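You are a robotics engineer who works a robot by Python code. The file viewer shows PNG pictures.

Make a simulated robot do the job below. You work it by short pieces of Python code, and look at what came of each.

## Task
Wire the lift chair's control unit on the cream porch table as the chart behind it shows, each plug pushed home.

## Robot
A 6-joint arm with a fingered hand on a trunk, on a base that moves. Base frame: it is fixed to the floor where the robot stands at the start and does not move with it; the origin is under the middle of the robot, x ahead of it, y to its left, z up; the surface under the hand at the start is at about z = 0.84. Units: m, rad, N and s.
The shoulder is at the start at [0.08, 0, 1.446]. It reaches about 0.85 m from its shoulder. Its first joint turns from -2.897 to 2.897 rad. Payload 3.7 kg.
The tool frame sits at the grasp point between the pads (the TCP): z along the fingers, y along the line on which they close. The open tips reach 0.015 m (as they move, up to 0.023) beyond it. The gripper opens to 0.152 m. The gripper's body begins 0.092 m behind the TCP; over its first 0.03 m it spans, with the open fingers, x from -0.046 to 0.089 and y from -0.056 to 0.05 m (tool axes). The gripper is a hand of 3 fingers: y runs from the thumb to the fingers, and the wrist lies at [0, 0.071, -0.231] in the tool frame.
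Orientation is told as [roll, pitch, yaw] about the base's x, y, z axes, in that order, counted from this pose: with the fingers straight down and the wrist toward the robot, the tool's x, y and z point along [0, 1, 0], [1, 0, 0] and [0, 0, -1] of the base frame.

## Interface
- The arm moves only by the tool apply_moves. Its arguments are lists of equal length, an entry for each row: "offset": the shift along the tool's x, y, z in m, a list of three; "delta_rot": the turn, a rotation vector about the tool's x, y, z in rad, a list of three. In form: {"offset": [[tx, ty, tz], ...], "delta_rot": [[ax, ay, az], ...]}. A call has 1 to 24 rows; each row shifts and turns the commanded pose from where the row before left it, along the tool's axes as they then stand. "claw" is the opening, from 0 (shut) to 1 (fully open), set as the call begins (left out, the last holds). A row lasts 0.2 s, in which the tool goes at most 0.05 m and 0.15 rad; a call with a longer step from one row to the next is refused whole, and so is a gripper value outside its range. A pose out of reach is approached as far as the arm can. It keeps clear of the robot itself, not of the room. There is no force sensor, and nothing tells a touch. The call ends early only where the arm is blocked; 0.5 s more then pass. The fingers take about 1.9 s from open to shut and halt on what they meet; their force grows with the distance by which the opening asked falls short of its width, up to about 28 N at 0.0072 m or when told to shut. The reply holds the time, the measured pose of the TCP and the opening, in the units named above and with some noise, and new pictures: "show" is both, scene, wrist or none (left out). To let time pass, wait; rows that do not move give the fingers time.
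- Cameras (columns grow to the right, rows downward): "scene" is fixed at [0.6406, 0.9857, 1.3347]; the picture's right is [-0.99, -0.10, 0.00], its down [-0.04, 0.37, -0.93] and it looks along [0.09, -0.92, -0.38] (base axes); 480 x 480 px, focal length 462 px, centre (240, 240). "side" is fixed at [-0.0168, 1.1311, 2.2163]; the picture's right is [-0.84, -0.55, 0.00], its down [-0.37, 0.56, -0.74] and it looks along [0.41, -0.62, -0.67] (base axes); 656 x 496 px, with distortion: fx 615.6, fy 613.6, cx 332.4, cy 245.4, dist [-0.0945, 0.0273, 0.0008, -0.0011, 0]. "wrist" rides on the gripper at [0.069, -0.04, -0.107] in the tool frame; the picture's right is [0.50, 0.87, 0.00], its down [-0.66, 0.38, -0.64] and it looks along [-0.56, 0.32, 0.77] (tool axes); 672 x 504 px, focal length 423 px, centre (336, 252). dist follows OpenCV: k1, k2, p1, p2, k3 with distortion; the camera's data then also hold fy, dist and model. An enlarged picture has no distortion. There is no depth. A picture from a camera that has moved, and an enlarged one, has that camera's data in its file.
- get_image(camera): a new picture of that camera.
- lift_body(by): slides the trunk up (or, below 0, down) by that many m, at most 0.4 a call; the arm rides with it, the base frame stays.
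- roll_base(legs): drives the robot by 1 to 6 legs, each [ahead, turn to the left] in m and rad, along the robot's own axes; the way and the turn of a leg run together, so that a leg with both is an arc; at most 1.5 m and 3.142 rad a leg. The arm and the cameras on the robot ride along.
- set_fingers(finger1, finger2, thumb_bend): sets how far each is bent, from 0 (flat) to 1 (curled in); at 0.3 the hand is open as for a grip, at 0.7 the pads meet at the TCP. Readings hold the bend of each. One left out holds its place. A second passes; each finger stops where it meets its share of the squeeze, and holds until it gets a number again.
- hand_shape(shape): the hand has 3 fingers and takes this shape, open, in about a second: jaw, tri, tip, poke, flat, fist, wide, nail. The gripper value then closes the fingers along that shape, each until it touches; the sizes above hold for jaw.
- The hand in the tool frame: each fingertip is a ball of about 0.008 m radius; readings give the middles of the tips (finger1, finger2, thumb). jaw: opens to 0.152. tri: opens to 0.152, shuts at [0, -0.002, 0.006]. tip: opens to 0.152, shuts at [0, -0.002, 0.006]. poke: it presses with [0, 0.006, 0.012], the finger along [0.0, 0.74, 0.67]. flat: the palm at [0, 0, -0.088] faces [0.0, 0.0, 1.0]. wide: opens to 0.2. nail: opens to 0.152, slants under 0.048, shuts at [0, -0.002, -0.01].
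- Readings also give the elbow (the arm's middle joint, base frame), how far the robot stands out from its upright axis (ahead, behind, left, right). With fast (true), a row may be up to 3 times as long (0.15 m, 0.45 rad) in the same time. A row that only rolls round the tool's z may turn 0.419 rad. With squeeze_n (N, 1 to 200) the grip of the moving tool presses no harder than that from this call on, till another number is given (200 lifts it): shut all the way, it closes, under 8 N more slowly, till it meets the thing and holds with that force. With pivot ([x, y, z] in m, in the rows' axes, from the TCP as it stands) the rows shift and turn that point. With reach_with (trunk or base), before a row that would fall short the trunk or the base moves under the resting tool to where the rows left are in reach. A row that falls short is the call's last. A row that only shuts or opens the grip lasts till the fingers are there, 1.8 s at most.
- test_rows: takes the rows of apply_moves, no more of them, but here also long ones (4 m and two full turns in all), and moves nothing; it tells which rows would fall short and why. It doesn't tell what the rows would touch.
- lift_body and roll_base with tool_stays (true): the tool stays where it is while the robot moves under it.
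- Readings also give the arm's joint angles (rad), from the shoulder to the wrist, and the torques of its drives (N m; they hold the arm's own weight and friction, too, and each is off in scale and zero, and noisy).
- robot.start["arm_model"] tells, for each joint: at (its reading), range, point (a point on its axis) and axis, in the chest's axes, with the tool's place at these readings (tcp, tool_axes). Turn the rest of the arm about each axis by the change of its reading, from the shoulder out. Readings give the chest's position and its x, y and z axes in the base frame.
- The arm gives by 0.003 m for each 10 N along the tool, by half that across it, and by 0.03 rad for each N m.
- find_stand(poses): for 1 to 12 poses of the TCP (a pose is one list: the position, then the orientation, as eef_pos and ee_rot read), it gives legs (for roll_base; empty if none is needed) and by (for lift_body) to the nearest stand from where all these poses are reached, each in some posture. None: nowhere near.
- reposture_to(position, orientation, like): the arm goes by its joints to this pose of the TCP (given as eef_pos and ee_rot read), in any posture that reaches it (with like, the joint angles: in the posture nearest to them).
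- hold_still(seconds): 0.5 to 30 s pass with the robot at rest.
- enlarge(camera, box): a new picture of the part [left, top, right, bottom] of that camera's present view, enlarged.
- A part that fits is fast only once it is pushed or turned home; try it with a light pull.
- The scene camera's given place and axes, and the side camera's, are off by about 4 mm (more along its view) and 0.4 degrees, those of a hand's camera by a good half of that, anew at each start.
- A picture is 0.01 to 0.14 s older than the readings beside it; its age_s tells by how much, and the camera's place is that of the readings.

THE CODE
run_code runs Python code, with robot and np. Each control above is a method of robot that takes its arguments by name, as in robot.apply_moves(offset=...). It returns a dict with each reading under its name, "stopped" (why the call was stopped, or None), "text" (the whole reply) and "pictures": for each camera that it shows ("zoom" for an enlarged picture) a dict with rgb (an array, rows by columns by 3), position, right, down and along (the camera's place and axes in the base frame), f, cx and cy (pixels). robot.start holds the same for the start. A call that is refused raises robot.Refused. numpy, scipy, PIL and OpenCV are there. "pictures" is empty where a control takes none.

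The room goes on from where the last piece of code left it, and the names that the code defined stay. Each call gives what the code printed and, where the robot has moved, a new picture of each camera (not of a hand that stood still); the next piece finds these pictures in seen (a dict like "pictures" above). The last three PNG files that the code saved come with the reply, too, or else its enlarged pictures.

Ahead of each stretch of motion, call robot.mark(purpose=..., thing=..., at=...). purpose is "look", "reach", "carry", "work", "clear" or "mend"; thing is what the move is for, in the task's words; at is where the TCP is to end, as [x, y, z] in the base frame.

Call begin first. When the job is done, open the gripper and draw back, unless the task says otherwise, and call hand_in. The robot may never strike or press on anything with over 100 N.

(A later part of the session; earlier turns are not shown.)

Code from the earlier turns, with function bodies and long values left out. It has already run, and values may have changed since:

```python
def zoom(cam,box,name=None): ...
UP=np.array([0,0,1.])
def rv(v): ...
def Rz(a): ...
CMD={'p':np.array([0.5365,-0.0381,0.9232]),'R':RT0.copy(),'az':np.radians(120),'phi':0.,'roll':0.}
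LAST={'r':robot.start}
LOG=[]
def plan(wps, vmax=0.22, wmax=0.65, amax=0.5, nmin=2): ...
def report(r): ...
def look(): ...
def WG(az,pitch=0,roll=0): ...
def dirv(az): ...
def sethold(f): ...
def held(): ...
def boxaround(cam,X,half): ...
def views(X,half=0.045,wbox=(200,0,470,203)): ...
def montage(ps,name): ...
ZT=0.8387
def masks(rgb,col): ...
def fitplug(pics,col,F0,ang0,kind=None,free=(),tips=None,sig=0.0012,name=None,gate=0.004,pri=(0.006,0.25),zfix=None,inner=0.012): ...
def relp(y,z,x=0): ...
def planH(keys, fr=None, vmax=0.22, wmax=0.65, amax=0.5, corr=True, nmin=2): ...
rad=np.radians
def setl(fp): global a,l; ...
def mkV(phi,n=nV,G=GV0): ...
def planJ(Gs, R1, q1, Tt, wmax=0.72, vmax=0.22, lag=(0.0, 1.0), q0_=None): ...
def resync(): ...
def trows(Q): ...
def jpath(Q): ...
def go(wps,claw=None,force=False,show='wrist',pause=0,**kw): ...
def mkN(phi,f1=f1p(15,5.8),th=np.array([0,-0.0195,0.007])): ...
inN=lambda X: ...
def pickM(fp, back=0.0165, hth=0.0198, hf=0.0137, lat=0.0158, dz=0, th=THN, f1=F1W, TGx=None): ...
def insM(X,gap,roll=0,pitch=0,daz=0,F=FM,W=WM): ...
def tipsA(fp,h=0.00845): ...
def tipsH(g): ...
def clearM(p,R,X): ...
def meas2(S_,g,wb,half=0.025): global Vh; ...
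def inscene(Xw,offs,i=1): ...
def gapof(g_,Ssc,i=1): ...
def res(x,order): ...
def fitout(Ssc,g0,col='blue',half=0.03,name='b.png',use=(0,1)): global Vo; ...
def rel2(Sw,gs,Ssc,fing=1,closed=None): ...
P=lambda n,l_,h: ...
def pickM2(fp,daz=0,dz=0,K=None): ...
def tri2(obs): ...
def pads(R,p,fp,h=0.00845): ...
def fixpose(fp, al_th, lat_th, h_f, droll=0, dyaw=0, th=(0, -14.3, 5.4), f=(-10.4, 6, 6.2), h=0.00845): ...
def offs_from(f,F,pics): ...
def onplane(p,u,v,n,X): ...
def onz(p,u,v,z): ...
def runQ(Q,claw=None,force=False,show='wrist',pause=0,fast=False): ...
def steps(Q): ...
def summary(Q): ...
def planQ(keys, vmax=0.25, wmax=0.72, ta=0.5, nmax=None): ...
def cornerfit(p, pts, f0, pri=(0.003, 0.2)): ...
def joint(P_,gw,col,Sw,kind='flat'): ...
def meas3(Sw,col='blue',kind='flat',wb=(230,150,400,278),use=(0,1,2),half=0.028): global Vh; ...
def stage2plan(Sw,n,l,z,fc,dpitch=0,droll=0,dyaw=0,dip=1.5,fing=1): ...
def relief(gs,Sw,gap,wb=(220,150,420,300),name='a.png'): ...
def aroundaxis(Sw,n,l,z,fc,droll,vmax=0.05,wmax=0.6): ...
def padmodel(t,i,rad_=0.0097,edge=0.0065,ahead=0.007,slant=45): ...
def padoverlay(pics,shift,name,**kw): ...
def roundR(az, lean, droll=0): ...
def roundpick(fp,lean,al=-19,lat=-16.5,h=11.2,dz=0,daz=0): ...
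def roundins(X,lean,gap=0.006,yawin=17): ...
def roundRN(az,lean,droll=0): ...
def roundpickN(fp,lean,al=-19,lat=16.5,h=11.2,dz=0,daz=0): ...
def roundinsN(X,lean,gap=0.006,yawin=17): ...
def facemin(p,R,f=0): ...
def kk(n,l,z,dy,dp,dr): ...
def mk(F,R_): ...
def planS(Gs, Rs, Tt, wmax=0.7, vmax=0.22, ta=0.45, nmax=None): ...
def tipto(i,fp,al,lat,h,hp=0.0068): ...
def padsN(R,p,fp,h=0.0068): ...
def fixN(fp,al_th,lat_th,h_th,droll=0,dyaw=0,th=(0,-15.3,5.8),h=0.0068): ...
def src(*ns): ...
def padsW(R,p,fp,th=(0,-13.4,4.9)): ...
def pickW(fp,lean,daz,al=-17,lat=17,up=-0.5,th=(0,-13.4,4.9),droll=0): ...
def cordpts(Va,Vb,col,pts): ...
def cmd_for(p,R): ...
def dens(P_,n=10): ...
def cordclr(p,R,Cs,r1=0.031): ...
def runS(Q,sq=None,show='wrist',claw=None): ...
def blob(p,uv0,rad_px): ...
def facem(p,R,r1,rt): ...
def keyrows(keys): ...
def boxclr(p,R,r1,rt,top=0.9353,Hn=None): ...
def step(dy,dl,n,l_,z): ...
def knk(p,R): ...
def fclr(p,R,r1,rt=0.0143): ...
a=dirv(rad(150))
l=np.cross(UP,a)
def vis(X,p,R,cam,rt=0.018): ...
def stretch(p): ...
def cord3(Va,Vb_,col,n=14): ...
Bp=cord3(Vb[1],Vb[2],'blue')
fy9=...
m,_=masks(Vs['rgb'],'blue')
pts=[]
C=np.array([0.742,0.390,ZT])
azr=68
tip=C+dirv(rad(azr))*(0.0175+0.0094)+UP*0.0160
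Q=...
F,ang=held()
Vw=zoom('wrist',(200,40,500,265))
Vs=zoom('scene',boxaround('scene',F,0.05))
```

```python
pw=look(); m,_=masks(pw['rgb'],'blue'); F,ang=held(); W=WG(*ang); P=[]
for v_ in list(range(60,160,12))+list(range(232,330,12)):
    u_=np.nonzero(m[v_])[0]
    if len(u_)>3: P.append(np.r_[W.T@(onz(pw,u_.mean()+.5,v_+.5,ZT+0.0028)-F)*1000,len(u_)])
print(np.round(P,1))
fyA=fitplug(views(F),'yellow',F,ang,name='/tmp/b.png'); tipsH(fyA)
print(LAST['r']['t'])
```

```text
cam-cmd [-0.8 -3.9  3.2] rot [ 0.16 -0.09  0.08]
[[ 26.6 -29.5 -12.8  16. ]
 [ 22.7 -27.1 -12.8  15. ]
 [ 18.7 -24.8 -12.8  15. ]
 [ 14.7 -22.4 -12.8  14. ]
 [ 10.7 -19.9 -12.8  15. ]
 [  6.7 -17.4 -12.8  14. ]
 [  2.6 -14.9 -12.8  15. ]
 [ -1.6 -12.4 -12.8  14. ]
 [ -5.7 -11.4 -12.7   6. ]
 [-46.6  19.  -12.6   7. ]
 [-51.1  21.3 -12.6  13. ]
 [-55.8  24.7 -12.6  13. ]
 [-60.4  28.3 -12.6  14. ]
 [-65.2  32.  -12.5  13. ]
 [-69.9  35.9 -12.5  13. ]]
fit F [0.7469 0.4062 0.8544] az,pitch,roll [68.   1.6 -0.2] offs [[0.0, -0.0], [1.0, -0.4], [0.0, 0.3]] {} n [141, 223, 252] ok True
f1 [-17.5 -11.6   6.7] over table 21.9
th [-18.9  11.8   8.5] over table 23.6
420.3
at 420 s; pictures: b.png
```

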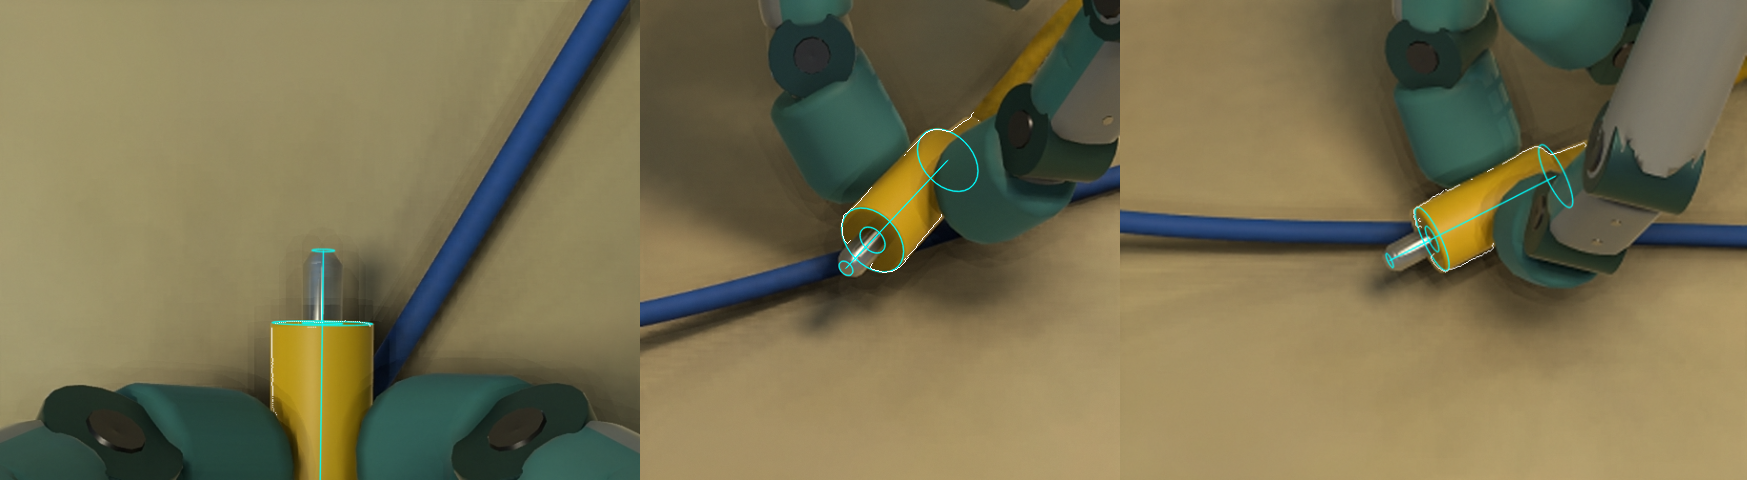

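```python
for l_ in LOG:
    if l_['t']>235:
        t=l_['fingertips']; print('%.1f'%l_['t'],l_['bend'],'r1 %.1f z1 %.1f'%(np.hypot(*t[0][:2])*1000,t[0][2]*1000),'th %.1f z %.1f'%(t[2][1]*1000,t[2][2]*1000),'z %.4f'%l_['eef_pos'][2])
```

```text
238.0 [1.0, 0.68, 0.33] r1 22.1 z1 -47.6 th -26.5 z 10.4 z 0.8647
239.1 [1.0, 0.67, 0.33] r1 22.1 z1 -47.6 th -26.5 z 10.4 z 0.8944
241.8 [0.72, 0.72, 0.66] r1 7.4 z1 2.0 th -9.0 z 1.7 z 0.8777
243.1 [0.92, 0.58, 0.66] r1 23.0 z1 -31.3 th -16.3 z 6.4 z 0.8779
244.0 [1.0, 0.58, 0.67] r1 21.3 z1 -46.9 th -16.3 z 6.4 z 0.8562
245.3 [1.0, 0.69, 0.35] r1 22.4 z1 -46.8 th -20.3 z 7.5 z 0.8569
246.4 [1.0, 0.69, 0.35] r1 22.4 z1 -46.8 th -18.7 z 6.8 z 0.8901
251.5 [1.0, 0.69, 0.35] r1 22.4 z1 -46.8 th -18.8 z 8.2 z 0.8971
252.3 [1.0, 0.69, 0.35] r1 22.4 z1 -46.8 th -18.8 z 8.2 z 0.9008
253.7 [1.0, 0.73, 0.68] r1 22.4 z1 -46.8 th -13.2 z 5.4 z 0.8995
257.4 [1.0, 0.73, 0.68] r1 22.4 z1 -46.8 th -13.2 z 5.4 z 0.9657
258.3 [1.0, 0.59, 0.68] r1 22.4 z1 -46.8 th -13.2 z 5.4 z 0.9655
259.9 [1.0, 0.58, 0.68] r1 22.4 z1 -46.8 th -13.7 z 4.9 z 0.8779
260.8 [1.0, 0.58, 0.68] r1 22.4 z1 -46.8 th -13.7 z 4.9 z 0.8536
262.1 [1.0, 0.67, 0.35] r1 22.4 z1 -46.8 th -16.6 z 7.5 z 0.8546
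263.3 [1.0, 0.67, 0.35] r1 22.4 z1 -46.8 th -16.6 z 7.5 z 0.8934
268.0 [1.0, 0.67, 0.35] r1 22.4 z1 -46.8 th -16.6 z 7.5 z 0.8997
268.9 [1.0, 0.67, 0.35] r1 22.4 z1 -46.8 th -16.6 z 7.5 z 0.8994
269.9 [1.0, 0.68, 0.35] r1 22.4 z1 -46.8 th -18.2 z 7.5 z 0.8973
270.8 [1.0, 0.69, 0.35] r1 22.4 z1 -46.8 th -18.7 z 8.5 z 0.8984
271.5 [1.0, 0.69, 0.35] r1 22.4 z1 -46.8 th -18.7 z 8.5 z 0.8982
272.0 [1.0, 0.69, 0.35] r1 22.4 z1 -46.8 th -18.7 z 8.5 z 0.8990
273.3 [1.0, 0.67, 0.34] r1 22.4 z1 -46.8 th -20.5 z 7.5 z 0.8977
274.6 [1.0, 0.66, 0.34] r1 22.4 z1 -46.8 th -19.4 z 7.8 z 0.9003
275.4 [1.0, 0.65, 0.34] r1 22.4 z1 -46.8 th -19.4 z 7.8 z 0.9019
276.3 [1.0, 0.72, 0.34] r1 22.4 z1 -46.8 th -19.4 z 7.8 z 0.9018
277.9 [1.0, 0.73, 0.34] r1 22.4 z1 -46.8 th -19.4 z 8.3 z 0.8999
279.0 [1.0, 0.73, 0.34] r1 22.4 z1 -46.8 th -19.4 z 8.3 z 0.9007
280.3 [1.0, 0.72, 0.34] r1 22.4 z1 -46.8 th -19.4 z 8.3 z 0.9009
281.2 [1.0, 0.62, 0.34] r1 22.4 z1 -46.8 th -19.4 z 8.3 z 0.9000
283.1 [1.0, 0.62, 0.34] r1 22.4 z1 -46.8 th -18.3 z 8.1 z 0.9299
284.8 [1.0, 0.62, 0.34] r1 22.4 z1 -46.8 th -18.3 z 8.1 z 1.0289
290.6 [0.66, 0.66, 0.66] r1 15.4 z1 5.5 th -15.8 z 5.7 z 0.8792
291.9 [0.91, 0.58, 0.66] r1 21.9 z1 -28.1 th -14.6 z 6.4 z 0.8792
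292.9 [1.0, 0.58, 0.68] r1 22.6 z1 -46.9 th -16.4 z 6.2 z 0.8556
293.6 [1.0, 0.58, 0.35] r1 22.6 z1 -46.9 th -16.4 z 6.2 z 0.8525
295.0 [1.0, 0.69, 0.35] r1 22.6 z1 -46.9 th -20.2 z 7.7 z 0.8529
298.5 [1.0, 0.7, 0.34] r1 22.6 z1 -46.9 th -20.5 z 7.8 z 0.9999
302.4 [1.0, 0.71, 0.34] r1 22.6 z1 -46.9 th -20.5 z 7.8 z 0.9022
304.1 [1.0, 0.71, 0.34] r1 22.6 z1 -46.9 th -20.5 z 7.8 z 0.9024
305.3 [1.0, 0.72, 0.34] r1 22.6 z1 -46.9 th -23.3 z 9.4 z 0.9010
306.0 [1.0, 0.71, 0.34] r1 22.6 z1 -46.9 th -23.3 z 9.4 z 0.9006
307.2 [1.0, 0.65, 0.34] r1 22.6 z1 -46.9 th -23.3 z 9.4 z 0.8987
308.3 [1.0, 0.65, 0.34] r1 22.6 z1 -46.9 th -23.3 z 9.4 z 0.9028
309.2 [1.0, 0.73, 0.34] r1 22.6 z1 -46.9 th -23.3 z 9.4 z 0.9028
311.0 [1.0, 0.73, 0.34] r1 22.6 z1 -46.9 th -23.3 z 9.4 z 0.9011
312.4 [1.0, 0.75, 0.34] r1 22.6 z1 -46.9 th -24.0 z 8.4 z 0.8996
313.4 [1.0, 0.75, 0.34] r1 22.6 z1 -46.9 th -25.4 z 8.9 z 0.8978
314.2 [1.0, 0.76, 0.33] r1 22.6 z1 -46.9 th -25.4 z 10.1 z 0.9000
315.4 [1.0, 0.71, 0.34] r1 22.6 z1 -46.9 th -22.5 z 8.8 z 0.8975
316.3 [1.0, 0.62, 0.34] r1 22.6 z1 -46.9 th -22.5 z 8.8 z 0.8973
319.1 [1.0, 0.62, 0.34] r1 22.6 z1 -46.9 th -22.5 z 8.8 z 0.9171
324.1 [0.66, 0.66, 0.66] r1 15.8 z1 5.3 th -14.6 z 5.9 z 0.8889
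325.3 [0.6, 0.9, 0.67] r1 26.8 z1 6.3 th -14.6 z 5.9 z 0.8891
326.6 [0.6, 1.0, 0.68] r1 26.8 z1 6.3 th -14.6 z 5.9 z 0.8601
328.2 [0.6, 1.0, 0.68] r1 26.8 z1 6.3 th -14.6 z 5.9 z 0.8573
329.8 [0.6, 1.0, 0.68] r1 26.8 z1 6.3 th -14.6 z 5.9 z 0.8539
330.7 [0.6, 1.0, 0.68] r1 26.8 z1 6.3 th -14.6 z 5.9 z 0.8525
331.9 [0.68, 1.0, 0.35] r1 9.8 z1 6.3 th -17.7 z 6.6 z 0.8540
333.0 [0.69, 1.0, 0.35] r1 9.8 z1 6.3 th -17.7 z 6.6 z 0.8738
337.4 [0.72, 1.0, 0.68] r1 3.4 z1 3.5 th -13.4 z 4.9 z 1.0354
339.1 [0.72, 1.0, 0.68] r1 3.4 z1 3.5 th -13.4 z 4.9 z 1.0360
340.2 [0.59, 1.0, 0.68] r1 30.2 z1 5.7 th -13.4 z 4.9 z 1.0366
342.3 [0.58, 1.0, 0.68] r1 31.5 z1 5.6 th -13.4 z 4.9 z 0.9021
343.3 [0.58, 1.0, 0.68] r1 31.5 z1 5.6 th -13.4 z 4.9 z 0.8814
344.1 [0.58, 1.0, 0.68] r1 31.5 z1 5.6 th -13.4 z 4.9 z 0.8807
345.4 [0.73, 1.0, 0.68] r1 1.9 z1 2.5 th -13.4 z 4.9 z 0.8807
347.1 [0.72, 1.0, 0.68] r1 4.5 z1 3.5 th -13.4 z 4.9 z 0.8875
347.9 [0.72, 1.0, 0.68] r1 4.5 z1 3.5 th -13.4 z 4.9 z 0.8897
348.9 [0.63, 1.0, 0.68] r1 19.7 z1 6.2 th -13.4 z 4.9 z 0.8896
349.9 [0.59, 1.0, 0.68] r1 28.6 z1 6.7 th -13.4 z 4.9 z 0.8896
351.5 [0.59, 1.0, 0.68] r1 28.6 z1 6.7 th -13.4 z 4.9 z 0.8696
352.3 [0.59, 1.0, 0.68] r1 28.6 z1 6.7 th -13.4 z 4.9 z 0.8570
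353.0 [0.59, 1.0, 0.68] r1 28.6 z1 6.7 th -13.4 z 4.9 z 0.8550
354.3 [0.69, 1.0, 0.35] r1 10.6 z1 7.0 th -17.1 z 6.9 z 0.8551
357.0 [0.69, 1.0, 0.35] r1 10.6 z1 7.0 th -17.1 z 6.9 z 0.9101
363.7 [0.7, 1.0, 0.67] r1 7.8 z1 5.6 th -16.8 z 6.4 z 0.8567
364.6 [0.61, 1.0, 0.35] r1 26.4 z1 6.2 th -16.8 z 6.4 z 0.8535
366.0 [0.6, 1.0, 0.35] r1 27.4 z1 5.8 th -16.8 z 6.4 z 0.8515
366.4 [0.6, 1.0, 0.35] r1 27.4 z1 5.8 th -16.8 z 6.4 z 0.8511
367.7 [0.64, 1.0, 0.36] r1 17.9 z1 8.7 th -16.8 z 6.4 z 0.8503
368.7 [0.66, 1.0, 0.35] r1 15.1 z1 6.8 th -16.8 z 6.4 z 0.8530
371.1 [0.68, 1.0, 0.35] r1 12.4 z1 6.3 th -16.8 z 6.4 z 0.8675
373.2 [0.68, 1.0, 0.35] r1 12.4 z1 6.3 th -16.8 z 6.4 z 0.8731
374.5 [0.63, 1.0, 0.35] r1 22.7 z1 6.9 th -16.8 z 6.4 z 0.8731
375.8 [0.6, 1.0, 0.35] r1 26.0 z1 6.1 th -16.8 z 6.4 z 0.8517
376.3 [0.6, 1.0, 0.36] r1 26.0 z1 6.1 th -17.0 z 5.3 z 0.8514
377.6 [0.71, 1.0, 0.35] r1 5.5 z1 4.0 th -21.0 z 7.8 z 0.8524
379.9 [0.75, 1.0, 0.35] r1 1.8 z1 1.4 th -24.9 z 8.3 z 0.8974
381.5 [0.76, 1.0, 0.34] r1 4.3 z1 -1.0 th -26.6 z 9.0 z 0.8960
383.6 [0.77, 1.0, 0.34] r1 6.3 z1 -3.7 th -26.6 z 9.3 z 0.8974
384.6 [0.79, 1.0, 0.34] r1 10.2 z1 -5.0 th -26.4 z 8.8 z 0.8983
385.7 [0.72, 1.0, 0.35] r1 2.2 z1 2.5 th -16.7 z 5.9 z 0.9009
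388.0 [0.68, 0.68, 0.64] r1 12.7 z1 5.0 th -17.8 z 5.8 z 0.8734
389.6 [0.66, 0.66, 0.66] r1 16.4 z1 6.0 th -16.5 z 6.2 z 0.8734
390.9 [0.61, 0.91, 0.66] r1 25.8 z1 6.3 th -15.7 z 5.8 z 0.8733
392.0 [0.61, 1.0, 0.67] r1 25.8 z1 6.3 th -16.0 z 5.5 z 0.8527
392.9 [0.61, 1.0, 0.67] r1 24.5 z1 6.4 th -16.0 z 5.5 z 0.8506
393.9 [0.66, 1.0, 0.67] r1 14.7 z1 8.1 th -16.0 z 5.5 z 0.8512
395.3 [0.66, 1.0, 0.35] r1 13.5 z1 8.7 th -17.4 z 6.5 z 0.8513
396.1 [0.6, 1.0, 0.35] r1 27.9 z1 6.6 th -17.4 z 6.5 z 0.8510
397.9 [0.6, 1.0, 0.35] r1 27.9 z1 6.6 th -16.0 z 5.8 z 0.8536
398.4 [0.6, 1.0, 0.35] r1 27.9 z1 6.6 th -16.0 z 5.8 z 0.8532
399.5 [0.6, 1.0, 0.35] r1 27.9 z1 6.6 th -17.2 z 5.7 z 0.8542
400.7 [0.69, 1.0, 0.35] r1 10.7 z1 5.3 th -18.3 z 6.7 z 0.8546
402.3 [0.73, 1.0, 0.67] r1 0.8 z1 3.2 th -16.1 z 5.6 z 0.8923
404.0 [0.73, 1.0, 0.67] r1 0.8 z1 3.2 th -16.1 z 5.6 z 0.8699
404.9 [0.6, 1.0, 0.67] r1 26.3 z1 6.5 th -16.1 z 5.6 z 0.8699
406.0 [0.6, 1.0, 0.67] r1 28.5 z1 5.7 th -15.9 z 4.7 z 0.8528
407.2 [0.68, 1.0, 0.35] r1 9.8 z1 7.3 th -18.3 z 7.7 z 0.8532
408.8 [0.68, 1.0, 0.35] r1 10.3 z1 9.1 th -18.1 z 5.8 z 0.8629
410.4 [0.68, 1.0, 0.35] r1 10.3 z1 9.1 th -17.4 z 5.0 z 0.8969
412.1 [0.71, 1.0, 0.68] r1 4.2 z1 5.4 th -13.4 z 5.0 z 0.8968
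413.9 [0.71, 1.0, 0.68] r1 4.2 z1 5.4 th -13.4 z 5.0 z 0.8704
415.0 [0.61, 1.0, 0.68] r1 24.5 z1 6.7 th -13.4 z 5.0 z 0.8702
416.1 [0.61, 1.0, 0.68] r1 25.6 z1 6.2 th -13.0 z 4.3 z 0.8514
417.3 [0.66, 1.0, 0.67] r1 14.6 z1 7.4 th -13.9 z 4.6 z 0.8525
418.2 [0.66, 1.0, 0.68] r1 13.4 z1 7.8 th -13.9 z 4.6 z 0.8611
420.3 [0.66, 1.0, 0.68] r1 13.4 z1 7.8 th -13.9 z 4.6 z 0.8627
at 420 s; pictures: none, as the robot has not moved
```

```python
sethold(fyA); setl(fyA)
w=relp(0,-4.3,-3.0)
robot.mark(purpose='mend',thing='yellow lead plug',at=w[0].tolist())
r=runS(plan([w],vmax=0.03,amax=0.1),show='none')
r=robot.set_fingers(finger1=0.635); report(r); look()
F,ang=held(); print(F,np.degrees(ang))
fyB=fitplug(views(F),'yellow',F,ang,name='/tmp/b.png'); tipsH(fyB); tipsA(fyB,0)
```

```text
t 421.2 stop None eef [0.7361 0.378  0.8598] eef-cmd [-0.2 -3.5  3.9]
  bend [0.66, 1.0, 0.68] tips [[0.0118, 0.0064, 0.0078], [0.0183, -0.0108, -0.0458], [0.0005, -0.0139, 0.0046]] q [0.162, 0.201, 0.0, 1.417, 0.979, -1.429, 1.164] tau [-0.2, 8.12, 1.1, 5.31, 0.73, 0.22, -0.13]
t 422.1 stop None eef [0.7362 0.378  0.8599] eef-cmd [-0.1 -3.5  4. ]
  bend [0.63, 1.0, 0.67] tips [[0.0187, 0.011, 0.0067], [0.0183, -0.0108, -0.0458], [0.0005, -0.0139, 0.0046]] q [0.162, 0.199, 0.0, 1.417, 0.979, -1.429, 1.166] tau [-0.44, 8.85, 0.85, 5.31, 0.67, 0.21, -0.04]
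cam-cmd [ 0.4 -2.7  4.4] rot [0.27 0.01 0.11]
[0.747  0.4045 0.8513] [68.0145  1.6991 -0.0274]
fit F [0.7476 0.404  0.8506] az,pitch,roll [70.2  5.1 -0. ] offs [[0.0, -0.0], [0.3, -0.2], [-0.3, 0.3]] {} n [187, 130, 145] ok True
f1 [-14.4 -17.5  11.3] over table 21.9
th [-17.6  13.2  10.2] over table 20.5
f1 along -15.3 left -17.5 height by plug 10.0 by table 21.9
th along -18.4 left 13.2 height by plug 8.6 by table 20.5
at 422 s; pictures: scene, wrist, side, b.png
```

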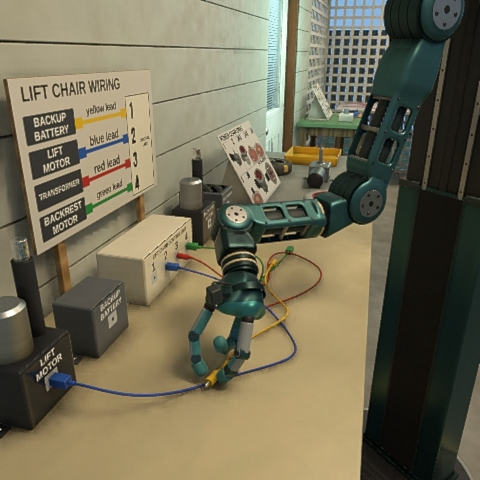

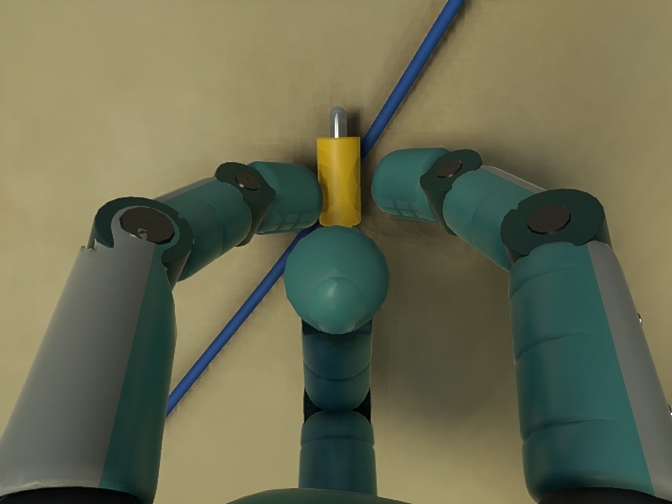

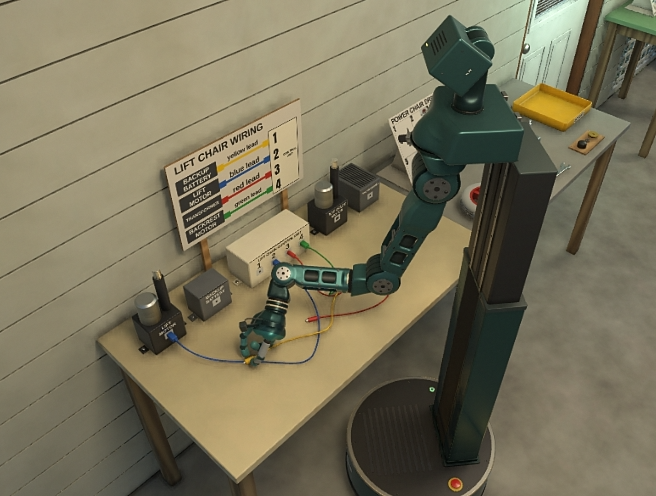

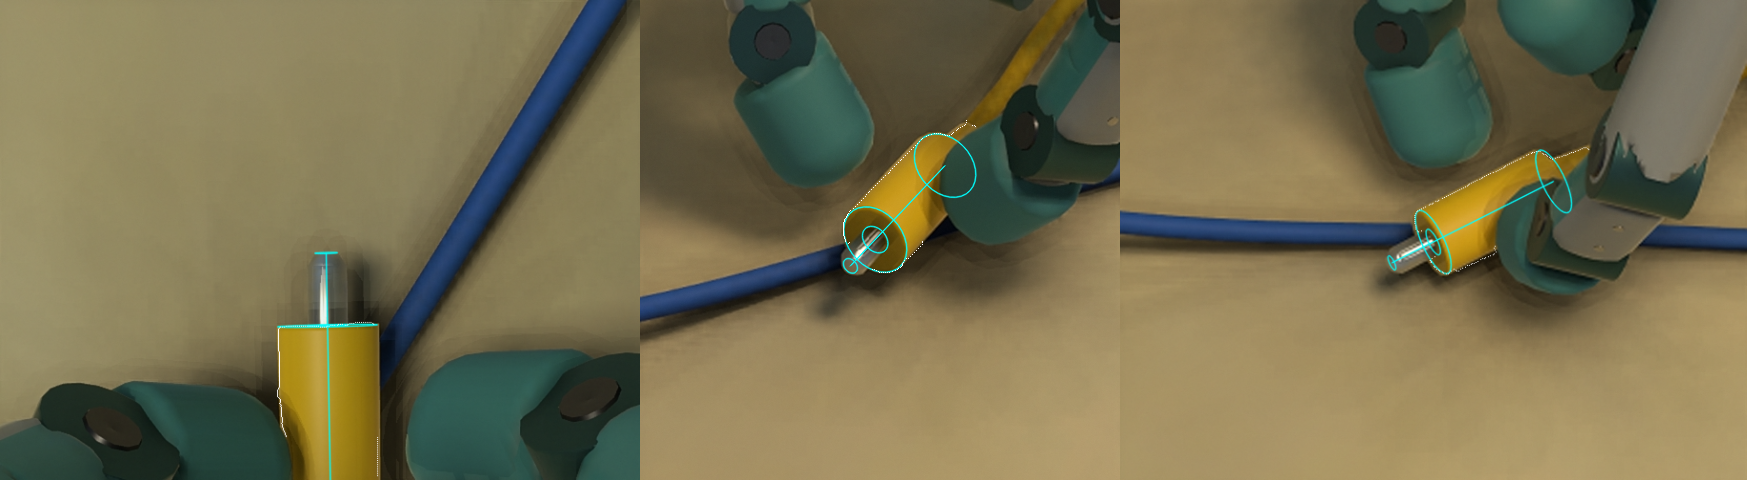

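```python
setl(fyB); th=np.array(LAST['r']['fingertips'][2]); Xt=LAST['p']+LAST['R']@th
Rn=rv(a*rad(-3))@rv(-l*rad(2))@Rz(rad(2))@LAST['R']
Xn=fyB['F']+(-18.5*a+15.0*l)/1000; Xn[2]=ZT+0.0138
pn=Xn-Rn@th; padsW(Rn,pn,fyB,th=th*1000)
for nm,t in (('thshut',[0,-17.7,6.7]),('f13',[11.6,6.7,6.5]),('f10',[8.7,5,6.3])): print(nm,'over table',((pn+Rn@np.array(t)/1000)[2]-ZT)*1000, (fyB['W'].T@(pn+Rn@np.array(t)/1000-fyB['F'])*1000).round(1))
w=cmd_for(pn,Rn); print(w, CMD['p'],CMD['az'],CMD['phi'],CMD['roll'])
```

```text
th now [-18.3  15.    3.5]
th shut [-16.   18.4   1.7]
f1 r27 [-11.4 -19.8   8.3]
f1 r20 [-14.7 -13.9   6.2]
f1 r11 [-18.9  -6.4   3.4]
thshut over table 12.383226661138004 [-16.1  18.4   1.9]
f13 over table 14.272158356521402 [-17.6  -8.5   3.9]
f10 over table 13.291272239599916 [-19.3  -5.6   3.1]
(array([0.735 , 0.3823, 0.8495]), np.float64(7.51435697676217), np.float64(0.5334970967787286), np.float64(-0.10654148041732125)) [0.7363 0.3815 0.8559] 7.481312248198391 0.49887649635732806 -0.053926778079895765
at 422 s; pictures: none, as the robot has not moved
```

```python
Rn=rv(a*rad(-1.5))@rv(-l*rad(2))@Rz(rad(2))@LAST['R']
Xn=fyB['F']+(-18.5*a+15.0*l)/1000; Xn[2]=ZT+0.0140
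pn=Xn-Rn@th; w=cmd_for(pn,Rn)
robot.mark(purpose='mend',thing='yellow lead plug',at=w[0].tolist())
r=runS(plan([w],vmax=0.03,wmax=0.2,amax=0.1))
fyC=fitplug(views(fyB['F']),'yellow',fyB['F'],fyB['ang'],name='/tmp/b.png'); tipsH(fyC); padsW(LAST['R'],LAST['p'],fyC,th=th*1000)
```

```text
t 423.2 stop None eef [0.7343 0.3787 0.853 ] cam-cmd [-0.6 -3.5  4.6] mm rot [ 0.13  0.27 -0.07] deg eef-cmd [-0.7 -3.6  3.6]
  bend [0.63, 1.0, 0.67] tips [[0.0187, 0.011, 0.0067], [0.0183, -0.0108, -0.0458], [0.0005, -0.0139, 0.0046]] q [0.168, 0.192, 0.0, 1.391, 0.997, -1.422, 1.084] tau [0.44, 9.17, 1.28, 5.53, 0.64, 0.06, -0.02]
fit F [0.7472 0.4036 0.8504] az,pitch,roll [69.4  4.5 -0. ] offs [[0.0, -0.0], [1.0, -0.3], [0.5, 0.5]] {} n [146, 150, 187] ok True
f1 [-14.4 -15.3   5.9] over table 16.4
th [-19.   15.2   4. ] over table 14.2
th now [-19.   15.2   4. ]
th shut [-16.8  18.7   2.4]
f1 r27 [-12.  -19.6   7.9]
f1 r20 [-15.3 -13.8   5.9]
f1 r11 [-19.5  -6.2   3.3]
at 423 s; pictures: scene, wrist, side, b.png
```

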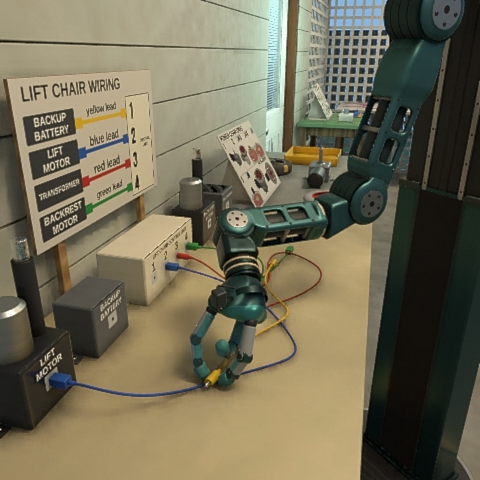

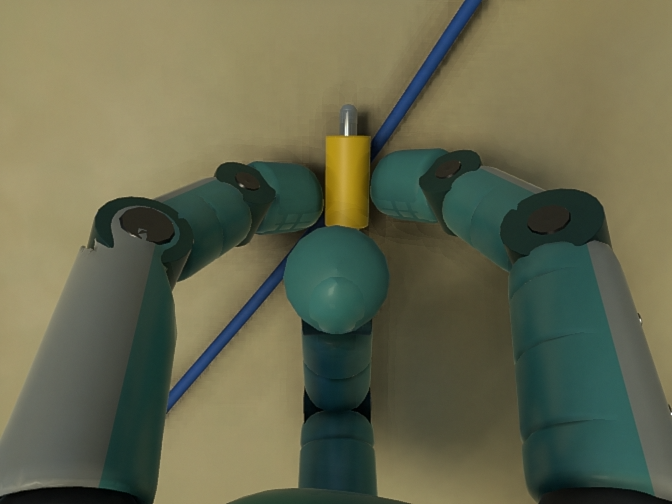

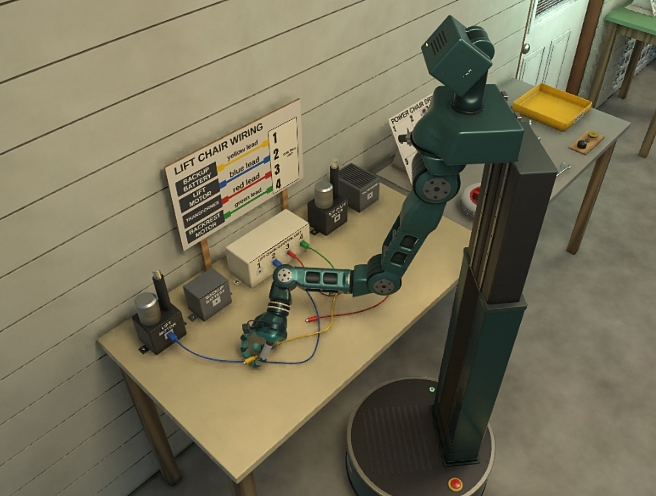

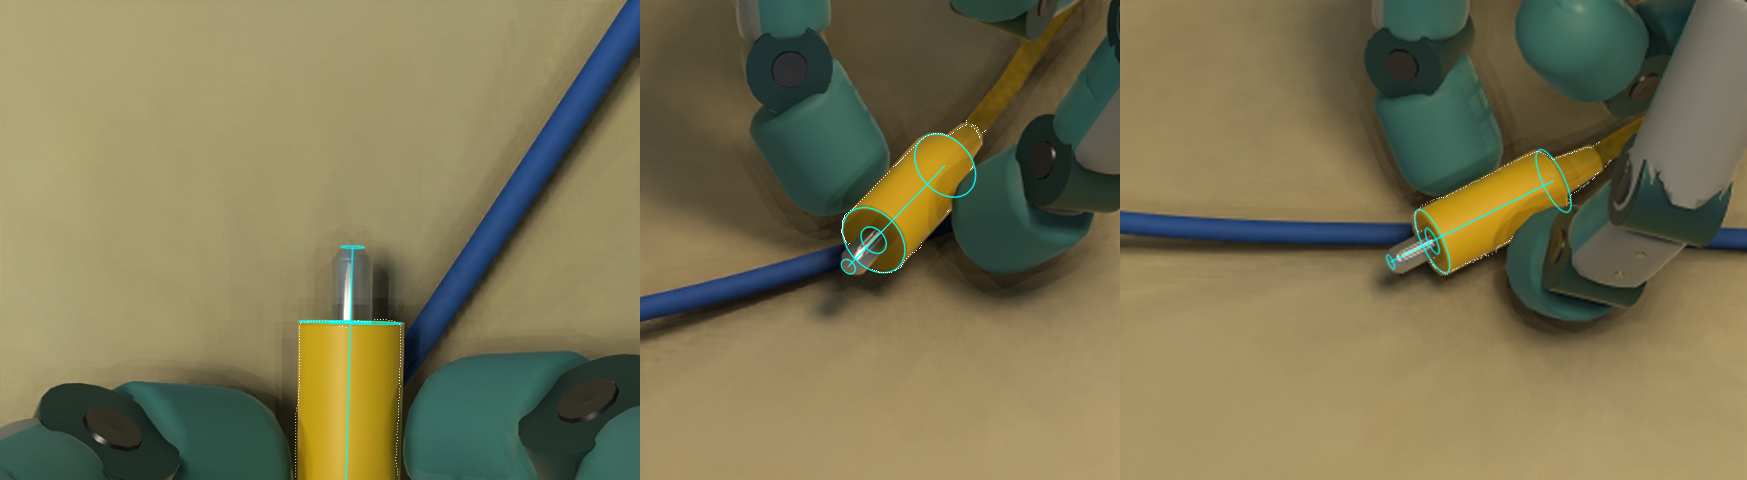

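```python
r=robot.set_fingers(finger1=0.72); report(r); look()
V=views(fyC['F']); t1=robot.get_image(camera='wrist')['t'] if 't' in robot.get_image(camera='wrist') else None
print(t1)
fyD=fitplug(V,'yellow',fyC['F']+0.003*l,fyC['ang'],name='/tmp/b.png'); tipsH(fyD)
```

```text
t 424.2 stop None eef [0.7343 0.3778 0.8554] eef-cmd [-0.7 -4.5  6. ]
  bend [0.67, 1.0, 0.67] tips [[0.012, 0.0067, 0.0079], [0.0183, -0.0108, -0.0458], [0.0004, -0.0173, 0.0061]] q [0.169, 0.192, 0.0, 1.395, 0.997, -1.422, 1.086] tau [-0.84, 7.0, 1.41, 4.6, 0.49, -0.18, 0.18]
cam-cmd [ 1.1 -4.3  6. ] rot [ 0.07  0.3  -0.11]
None
fit F [0.7469 0.4036 0.8491] az,pitch,roll [62.9  5.5 -0. ] offs [[-0.0, 0.0], [-0.5, -0.1], [-0.7, -0.2]] {} n [154, 208, 211] ok True
f1 [-15.7 -12.6   5.5] over table 14.4
th [-18.3  13.9   6.3] over table 14.9
at 424 s; pictures: scene, wrist, side, b.png
```

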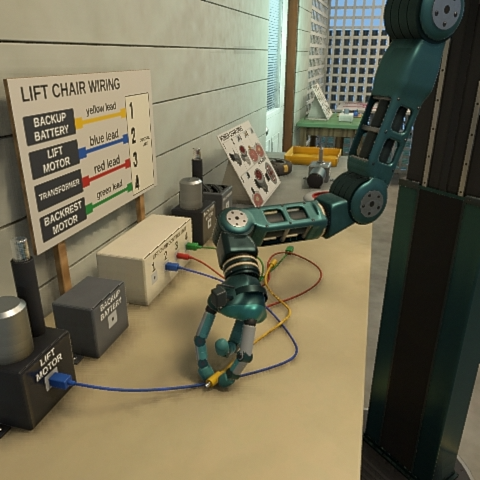

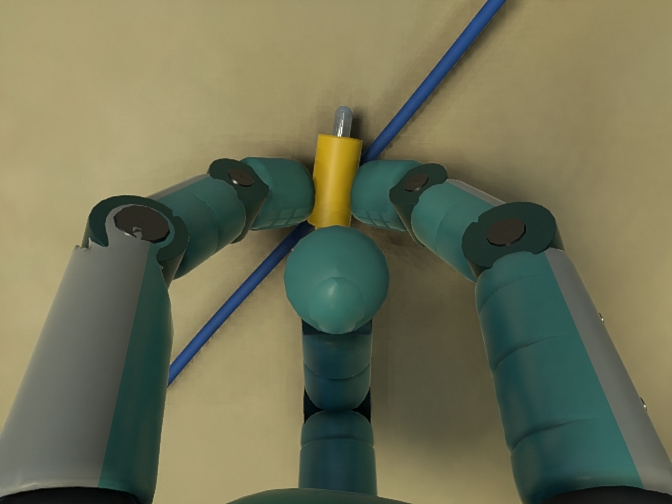

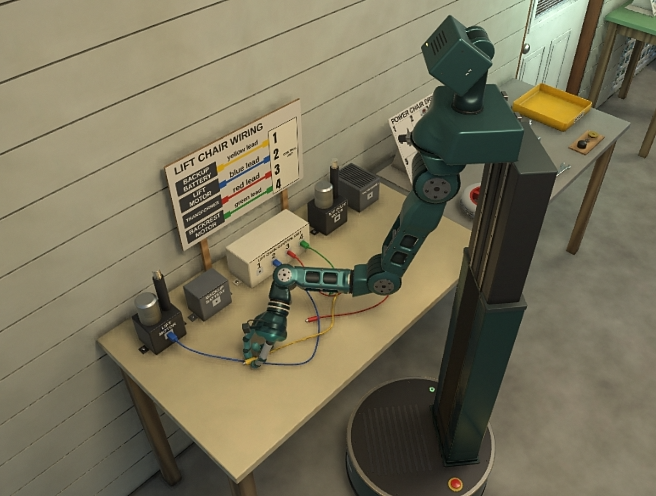

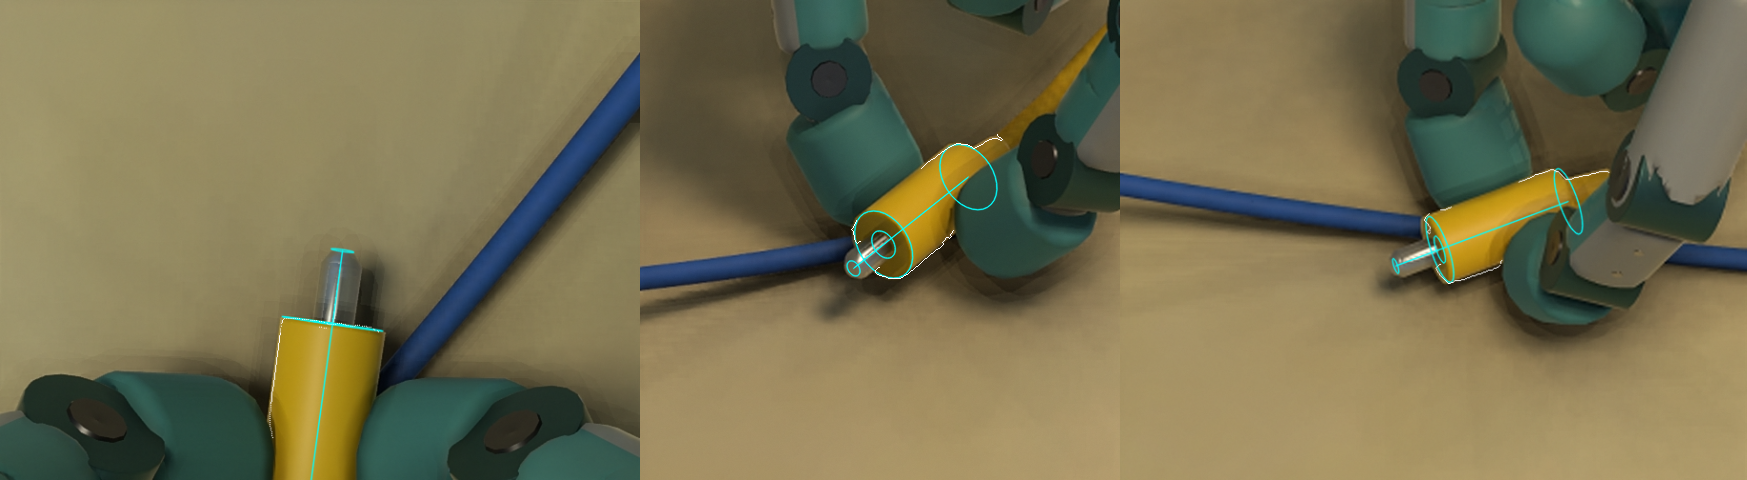

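```python
w=relp(0,-1.0,0)
robot.mark(purpose='mend',thing='yellow lead plug',at=w[0].tolist())
r=runS(plan([w],vmax=0.03,amax=0.1,nmin=4),sq=1)
fyE=fitplug(views(fyD['F']),'yellow',fyD['F'],fyD['ang'],name='/tmp/b.png'); tipsH(fyE)
```

```text
t 425.2 stop None eef [0.735  0.3787 0.8538] cam-cmd [ 0.8 -4.7  5.5] mm rot [0.12 0.31 0.02] deg eef-cmd [ 0.  -3.6  5.4]
  bend [0.66, 1.0, 0.67] tips [[0.012, 0.0067, 0.0079], [0.0183, -0.0108, -0.0458], [0.0004, -0.0173, 0.0061]] q [0.169, 0.192, 0.0, 1.391, 0.997, -1.422, 1.082] tau [-0.74, 6.93, 0.97, 3.3, 0.33, 0.03, 0.19]
fit F [0.7457 0.4039 0.8485] az,pitch,roll [65.3  4.6 -0. ] offs [[-0.0, -0.0], [-0.2, -0.1], [0.0, -0.2]] {} n [156, 191, 229] ok True
f1 [-16.6 -13.    4.4] over table 12.9
th [-18.2  13.6   5.2] over table 13.4
at 426 s; pictures: scene, wrist, side, b.png
```

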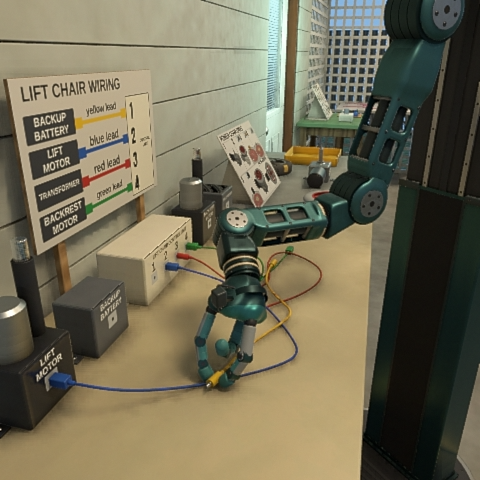

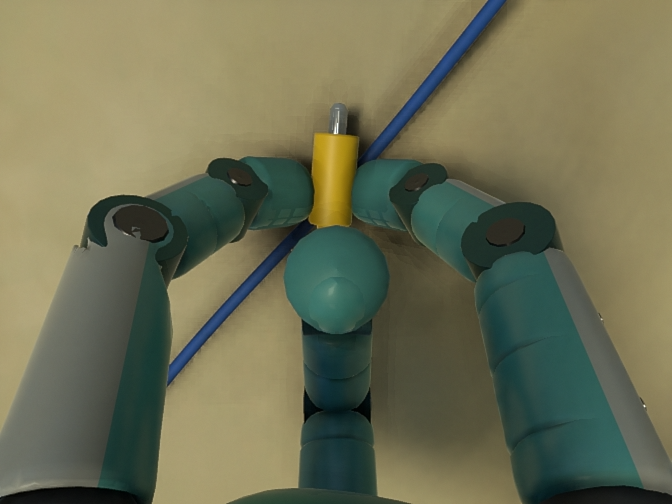

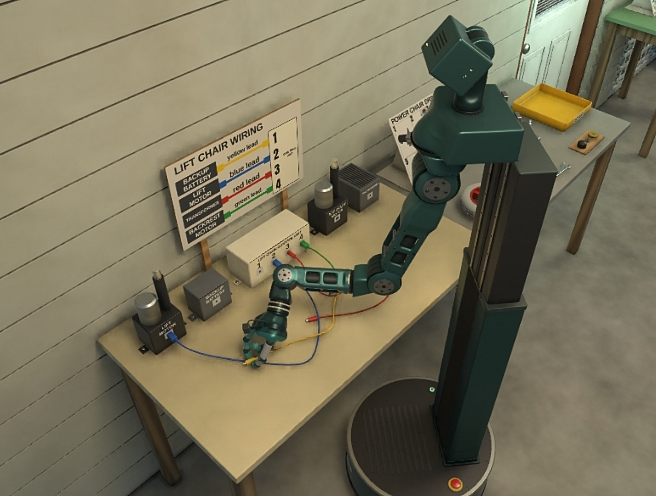

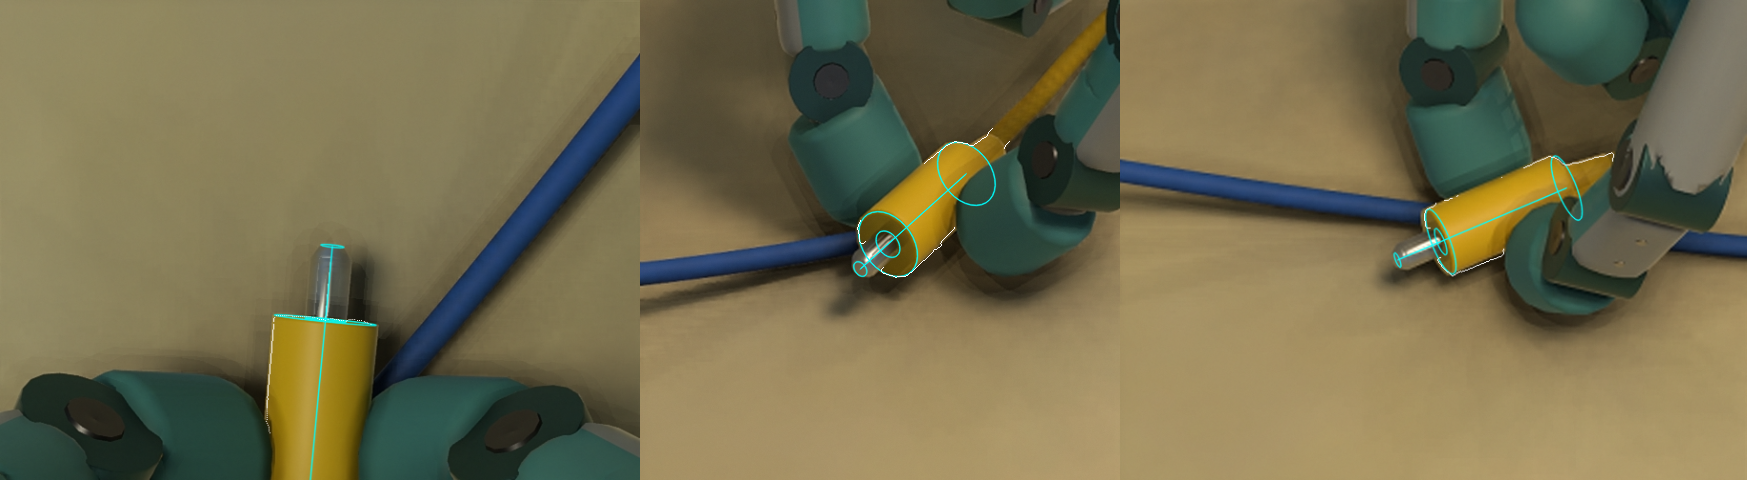

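```python
r=robot.set_fingers(finger1=0.645); report(r); look()
fyF=fitplug(views(fyE['F']),'yellow',fyE['F'],fyE['ang'],name='/tmp/b.png'); tipsH(fyF)
```

```text
t 426.9 stop None eef [0.7325 0.378  0.8533] eef-cmd [-2.5 -4.3  4.9]
  bend [0.65, 1.0, 0.35] tips [[0.0141, 0.0079, 0.0085], [0.0183, -0.0108, -0.0458], [0.0003, -0.0173, 0.0072]] q [0.169, 0.19, 0.0, 1.391, 0.998, -1.424, 1.082] tau [0.24, 8.39, 0.91, 3.81, 0.24, 0.11, 0.09]
cam-cmd [-0.7 -4.6  4.5] rot [ 0.13  0.43 -0.03]
fit F [0.7446 0.4051 0.8474] az,pitch,roll [67.6 -0.9 -0. ] offs [[0.0, -0.0], [0.6, -0.0], [0.5, 0.4]] {} n [188, 134, 163] ok True
f1 [-17.2 -14.5   3.1] over table 12.1
th [-18.7  14.2   2.5] over table 11.4
at 427 s; pictures: scene, wrist, side, b.png
```

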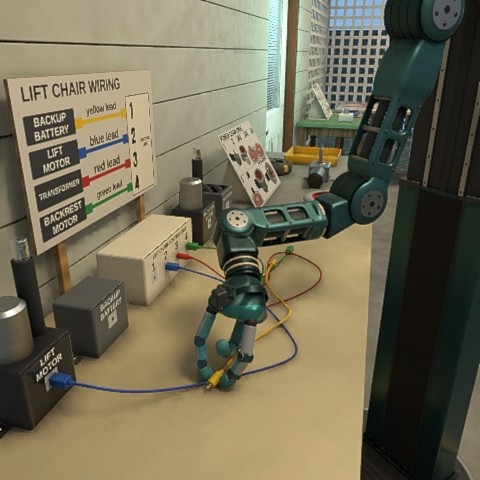

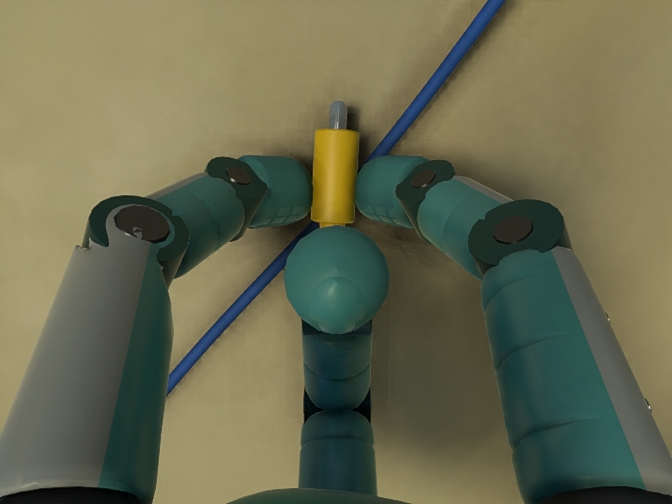

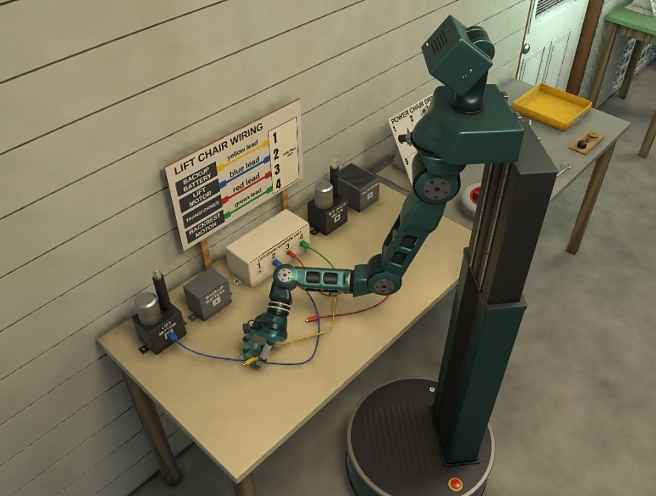

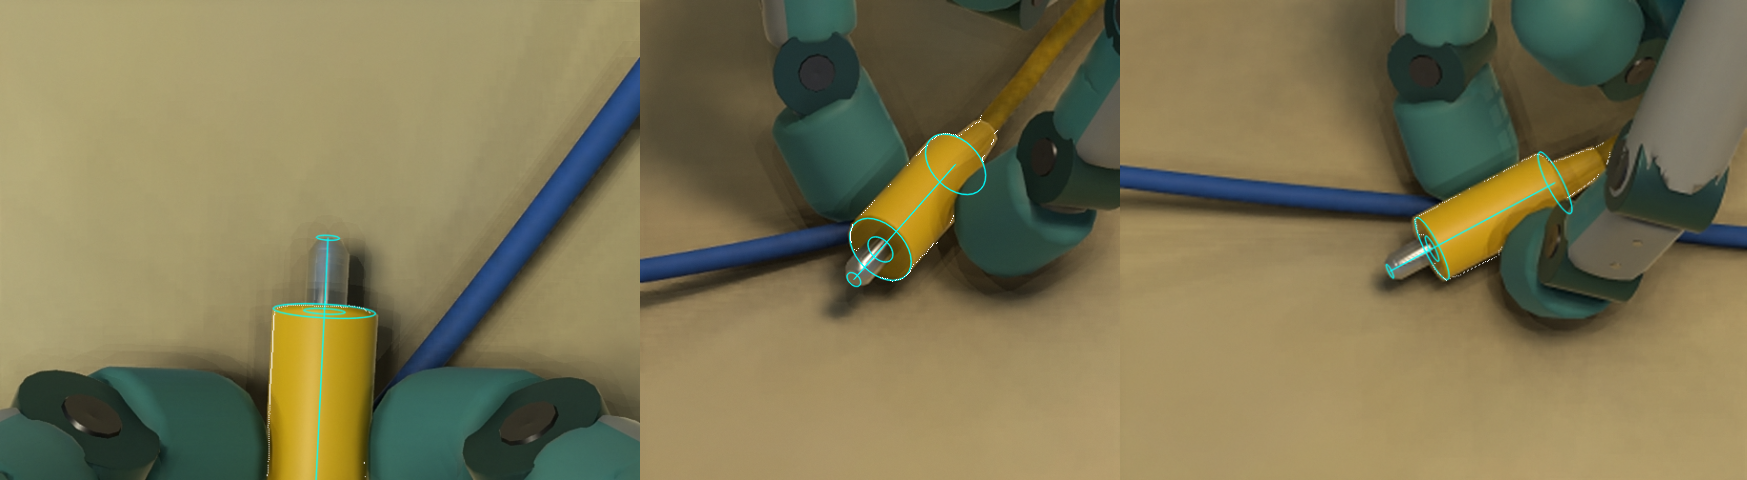

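```python
w=relp(0,0.5,0)
robot.mark(purpose='mend',thing='yellow lead plug',at=relp(0,14,0)[0].tolist())
r=runS(plan([w],vmax=0.03,amax=0.1,nmin=1)[-1:],sq=18,show='none')
r=robot.set_fingers(finger1=0.70); report(r)
r=runS(plan([relp(0,13,0)],vmax=0.05,amax=0.15))
F0=fyF['F']+[0,0,0.011]
V=views(F0); fyG=fitplug(V,'yellow',F0,fyF['ang'],name='/tmp/b.png'); tipsH(fyG)
```

```text
t 427.6 stop None eef [0.7339 0.3788 0.8534] eef-cmd [-1.1 -3.5  4.5]
  bend [0.64, 1.0, 0.35] tips [[0.0154, 0.0086, 0.0095], [0.0183, -0.0108, -0.0458], [0.0005, -0.0174, 0.0063]] q [0.168, 0.19, 0.0, 1.393, 0.997, -1.419, 1.08] tau [-1.44, 8.6, 0.86, 5.51, 0.48, 0.29, -0.08]
t 428.7 stop None eef [0.7342 0.3791 0.8537] eef-cmd [-0.8 -3.2  4.8]
  bend [0.67, 1.0, 0.35] tips [[0.0097, 0.0057, 0.0075], [0.0183, -0.0108, -0.0458], [-0.0001, -0.0192, 0.0068]] q [0.166, 0.19, 0.0, 1.393, 0.995, -1.417, 1.079] tau [-0.57, 8.27, 1.53, 4.64, 0.55, 0.09, 0.07]
t 429.6 stop None eef [0.7336 0.3787 0.8649] cam-cmd [ 0.7 -2.9  4.1] mm rot [0.1  0.01 0.02] deg eef-cmd [-1.4 -3.6  3. ]
  bend [0.67, 1.0, 0.35] tips [[0.0093, 0.006, 0.0074], [0.0183, -0.0108, -0.0458], [-0.0001, -0.0192, 0.0068]] q [0.166, 0.187, 0.0, 1.445, 0.99, -1.443, 1.121] tau [-0.47, 9.17, 1.21, 5.75, 0.61, 0.04, 0.02]
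fit F [0.7466 0.4045 0.8602] az,pitch,roll [57.5 -0.2 -0. ] offs [[-0.0, 0.0], [-0.3, -0.2], [-0.3, 0.1]] {} n [169, 207, 231] ok True
f1 [-16.8 -12.3   2.7] over table 24.3
th [-19.4  14.5   3.4] over table 25.0
at 430 s; pictures: scene, wrist, side, b.png
```

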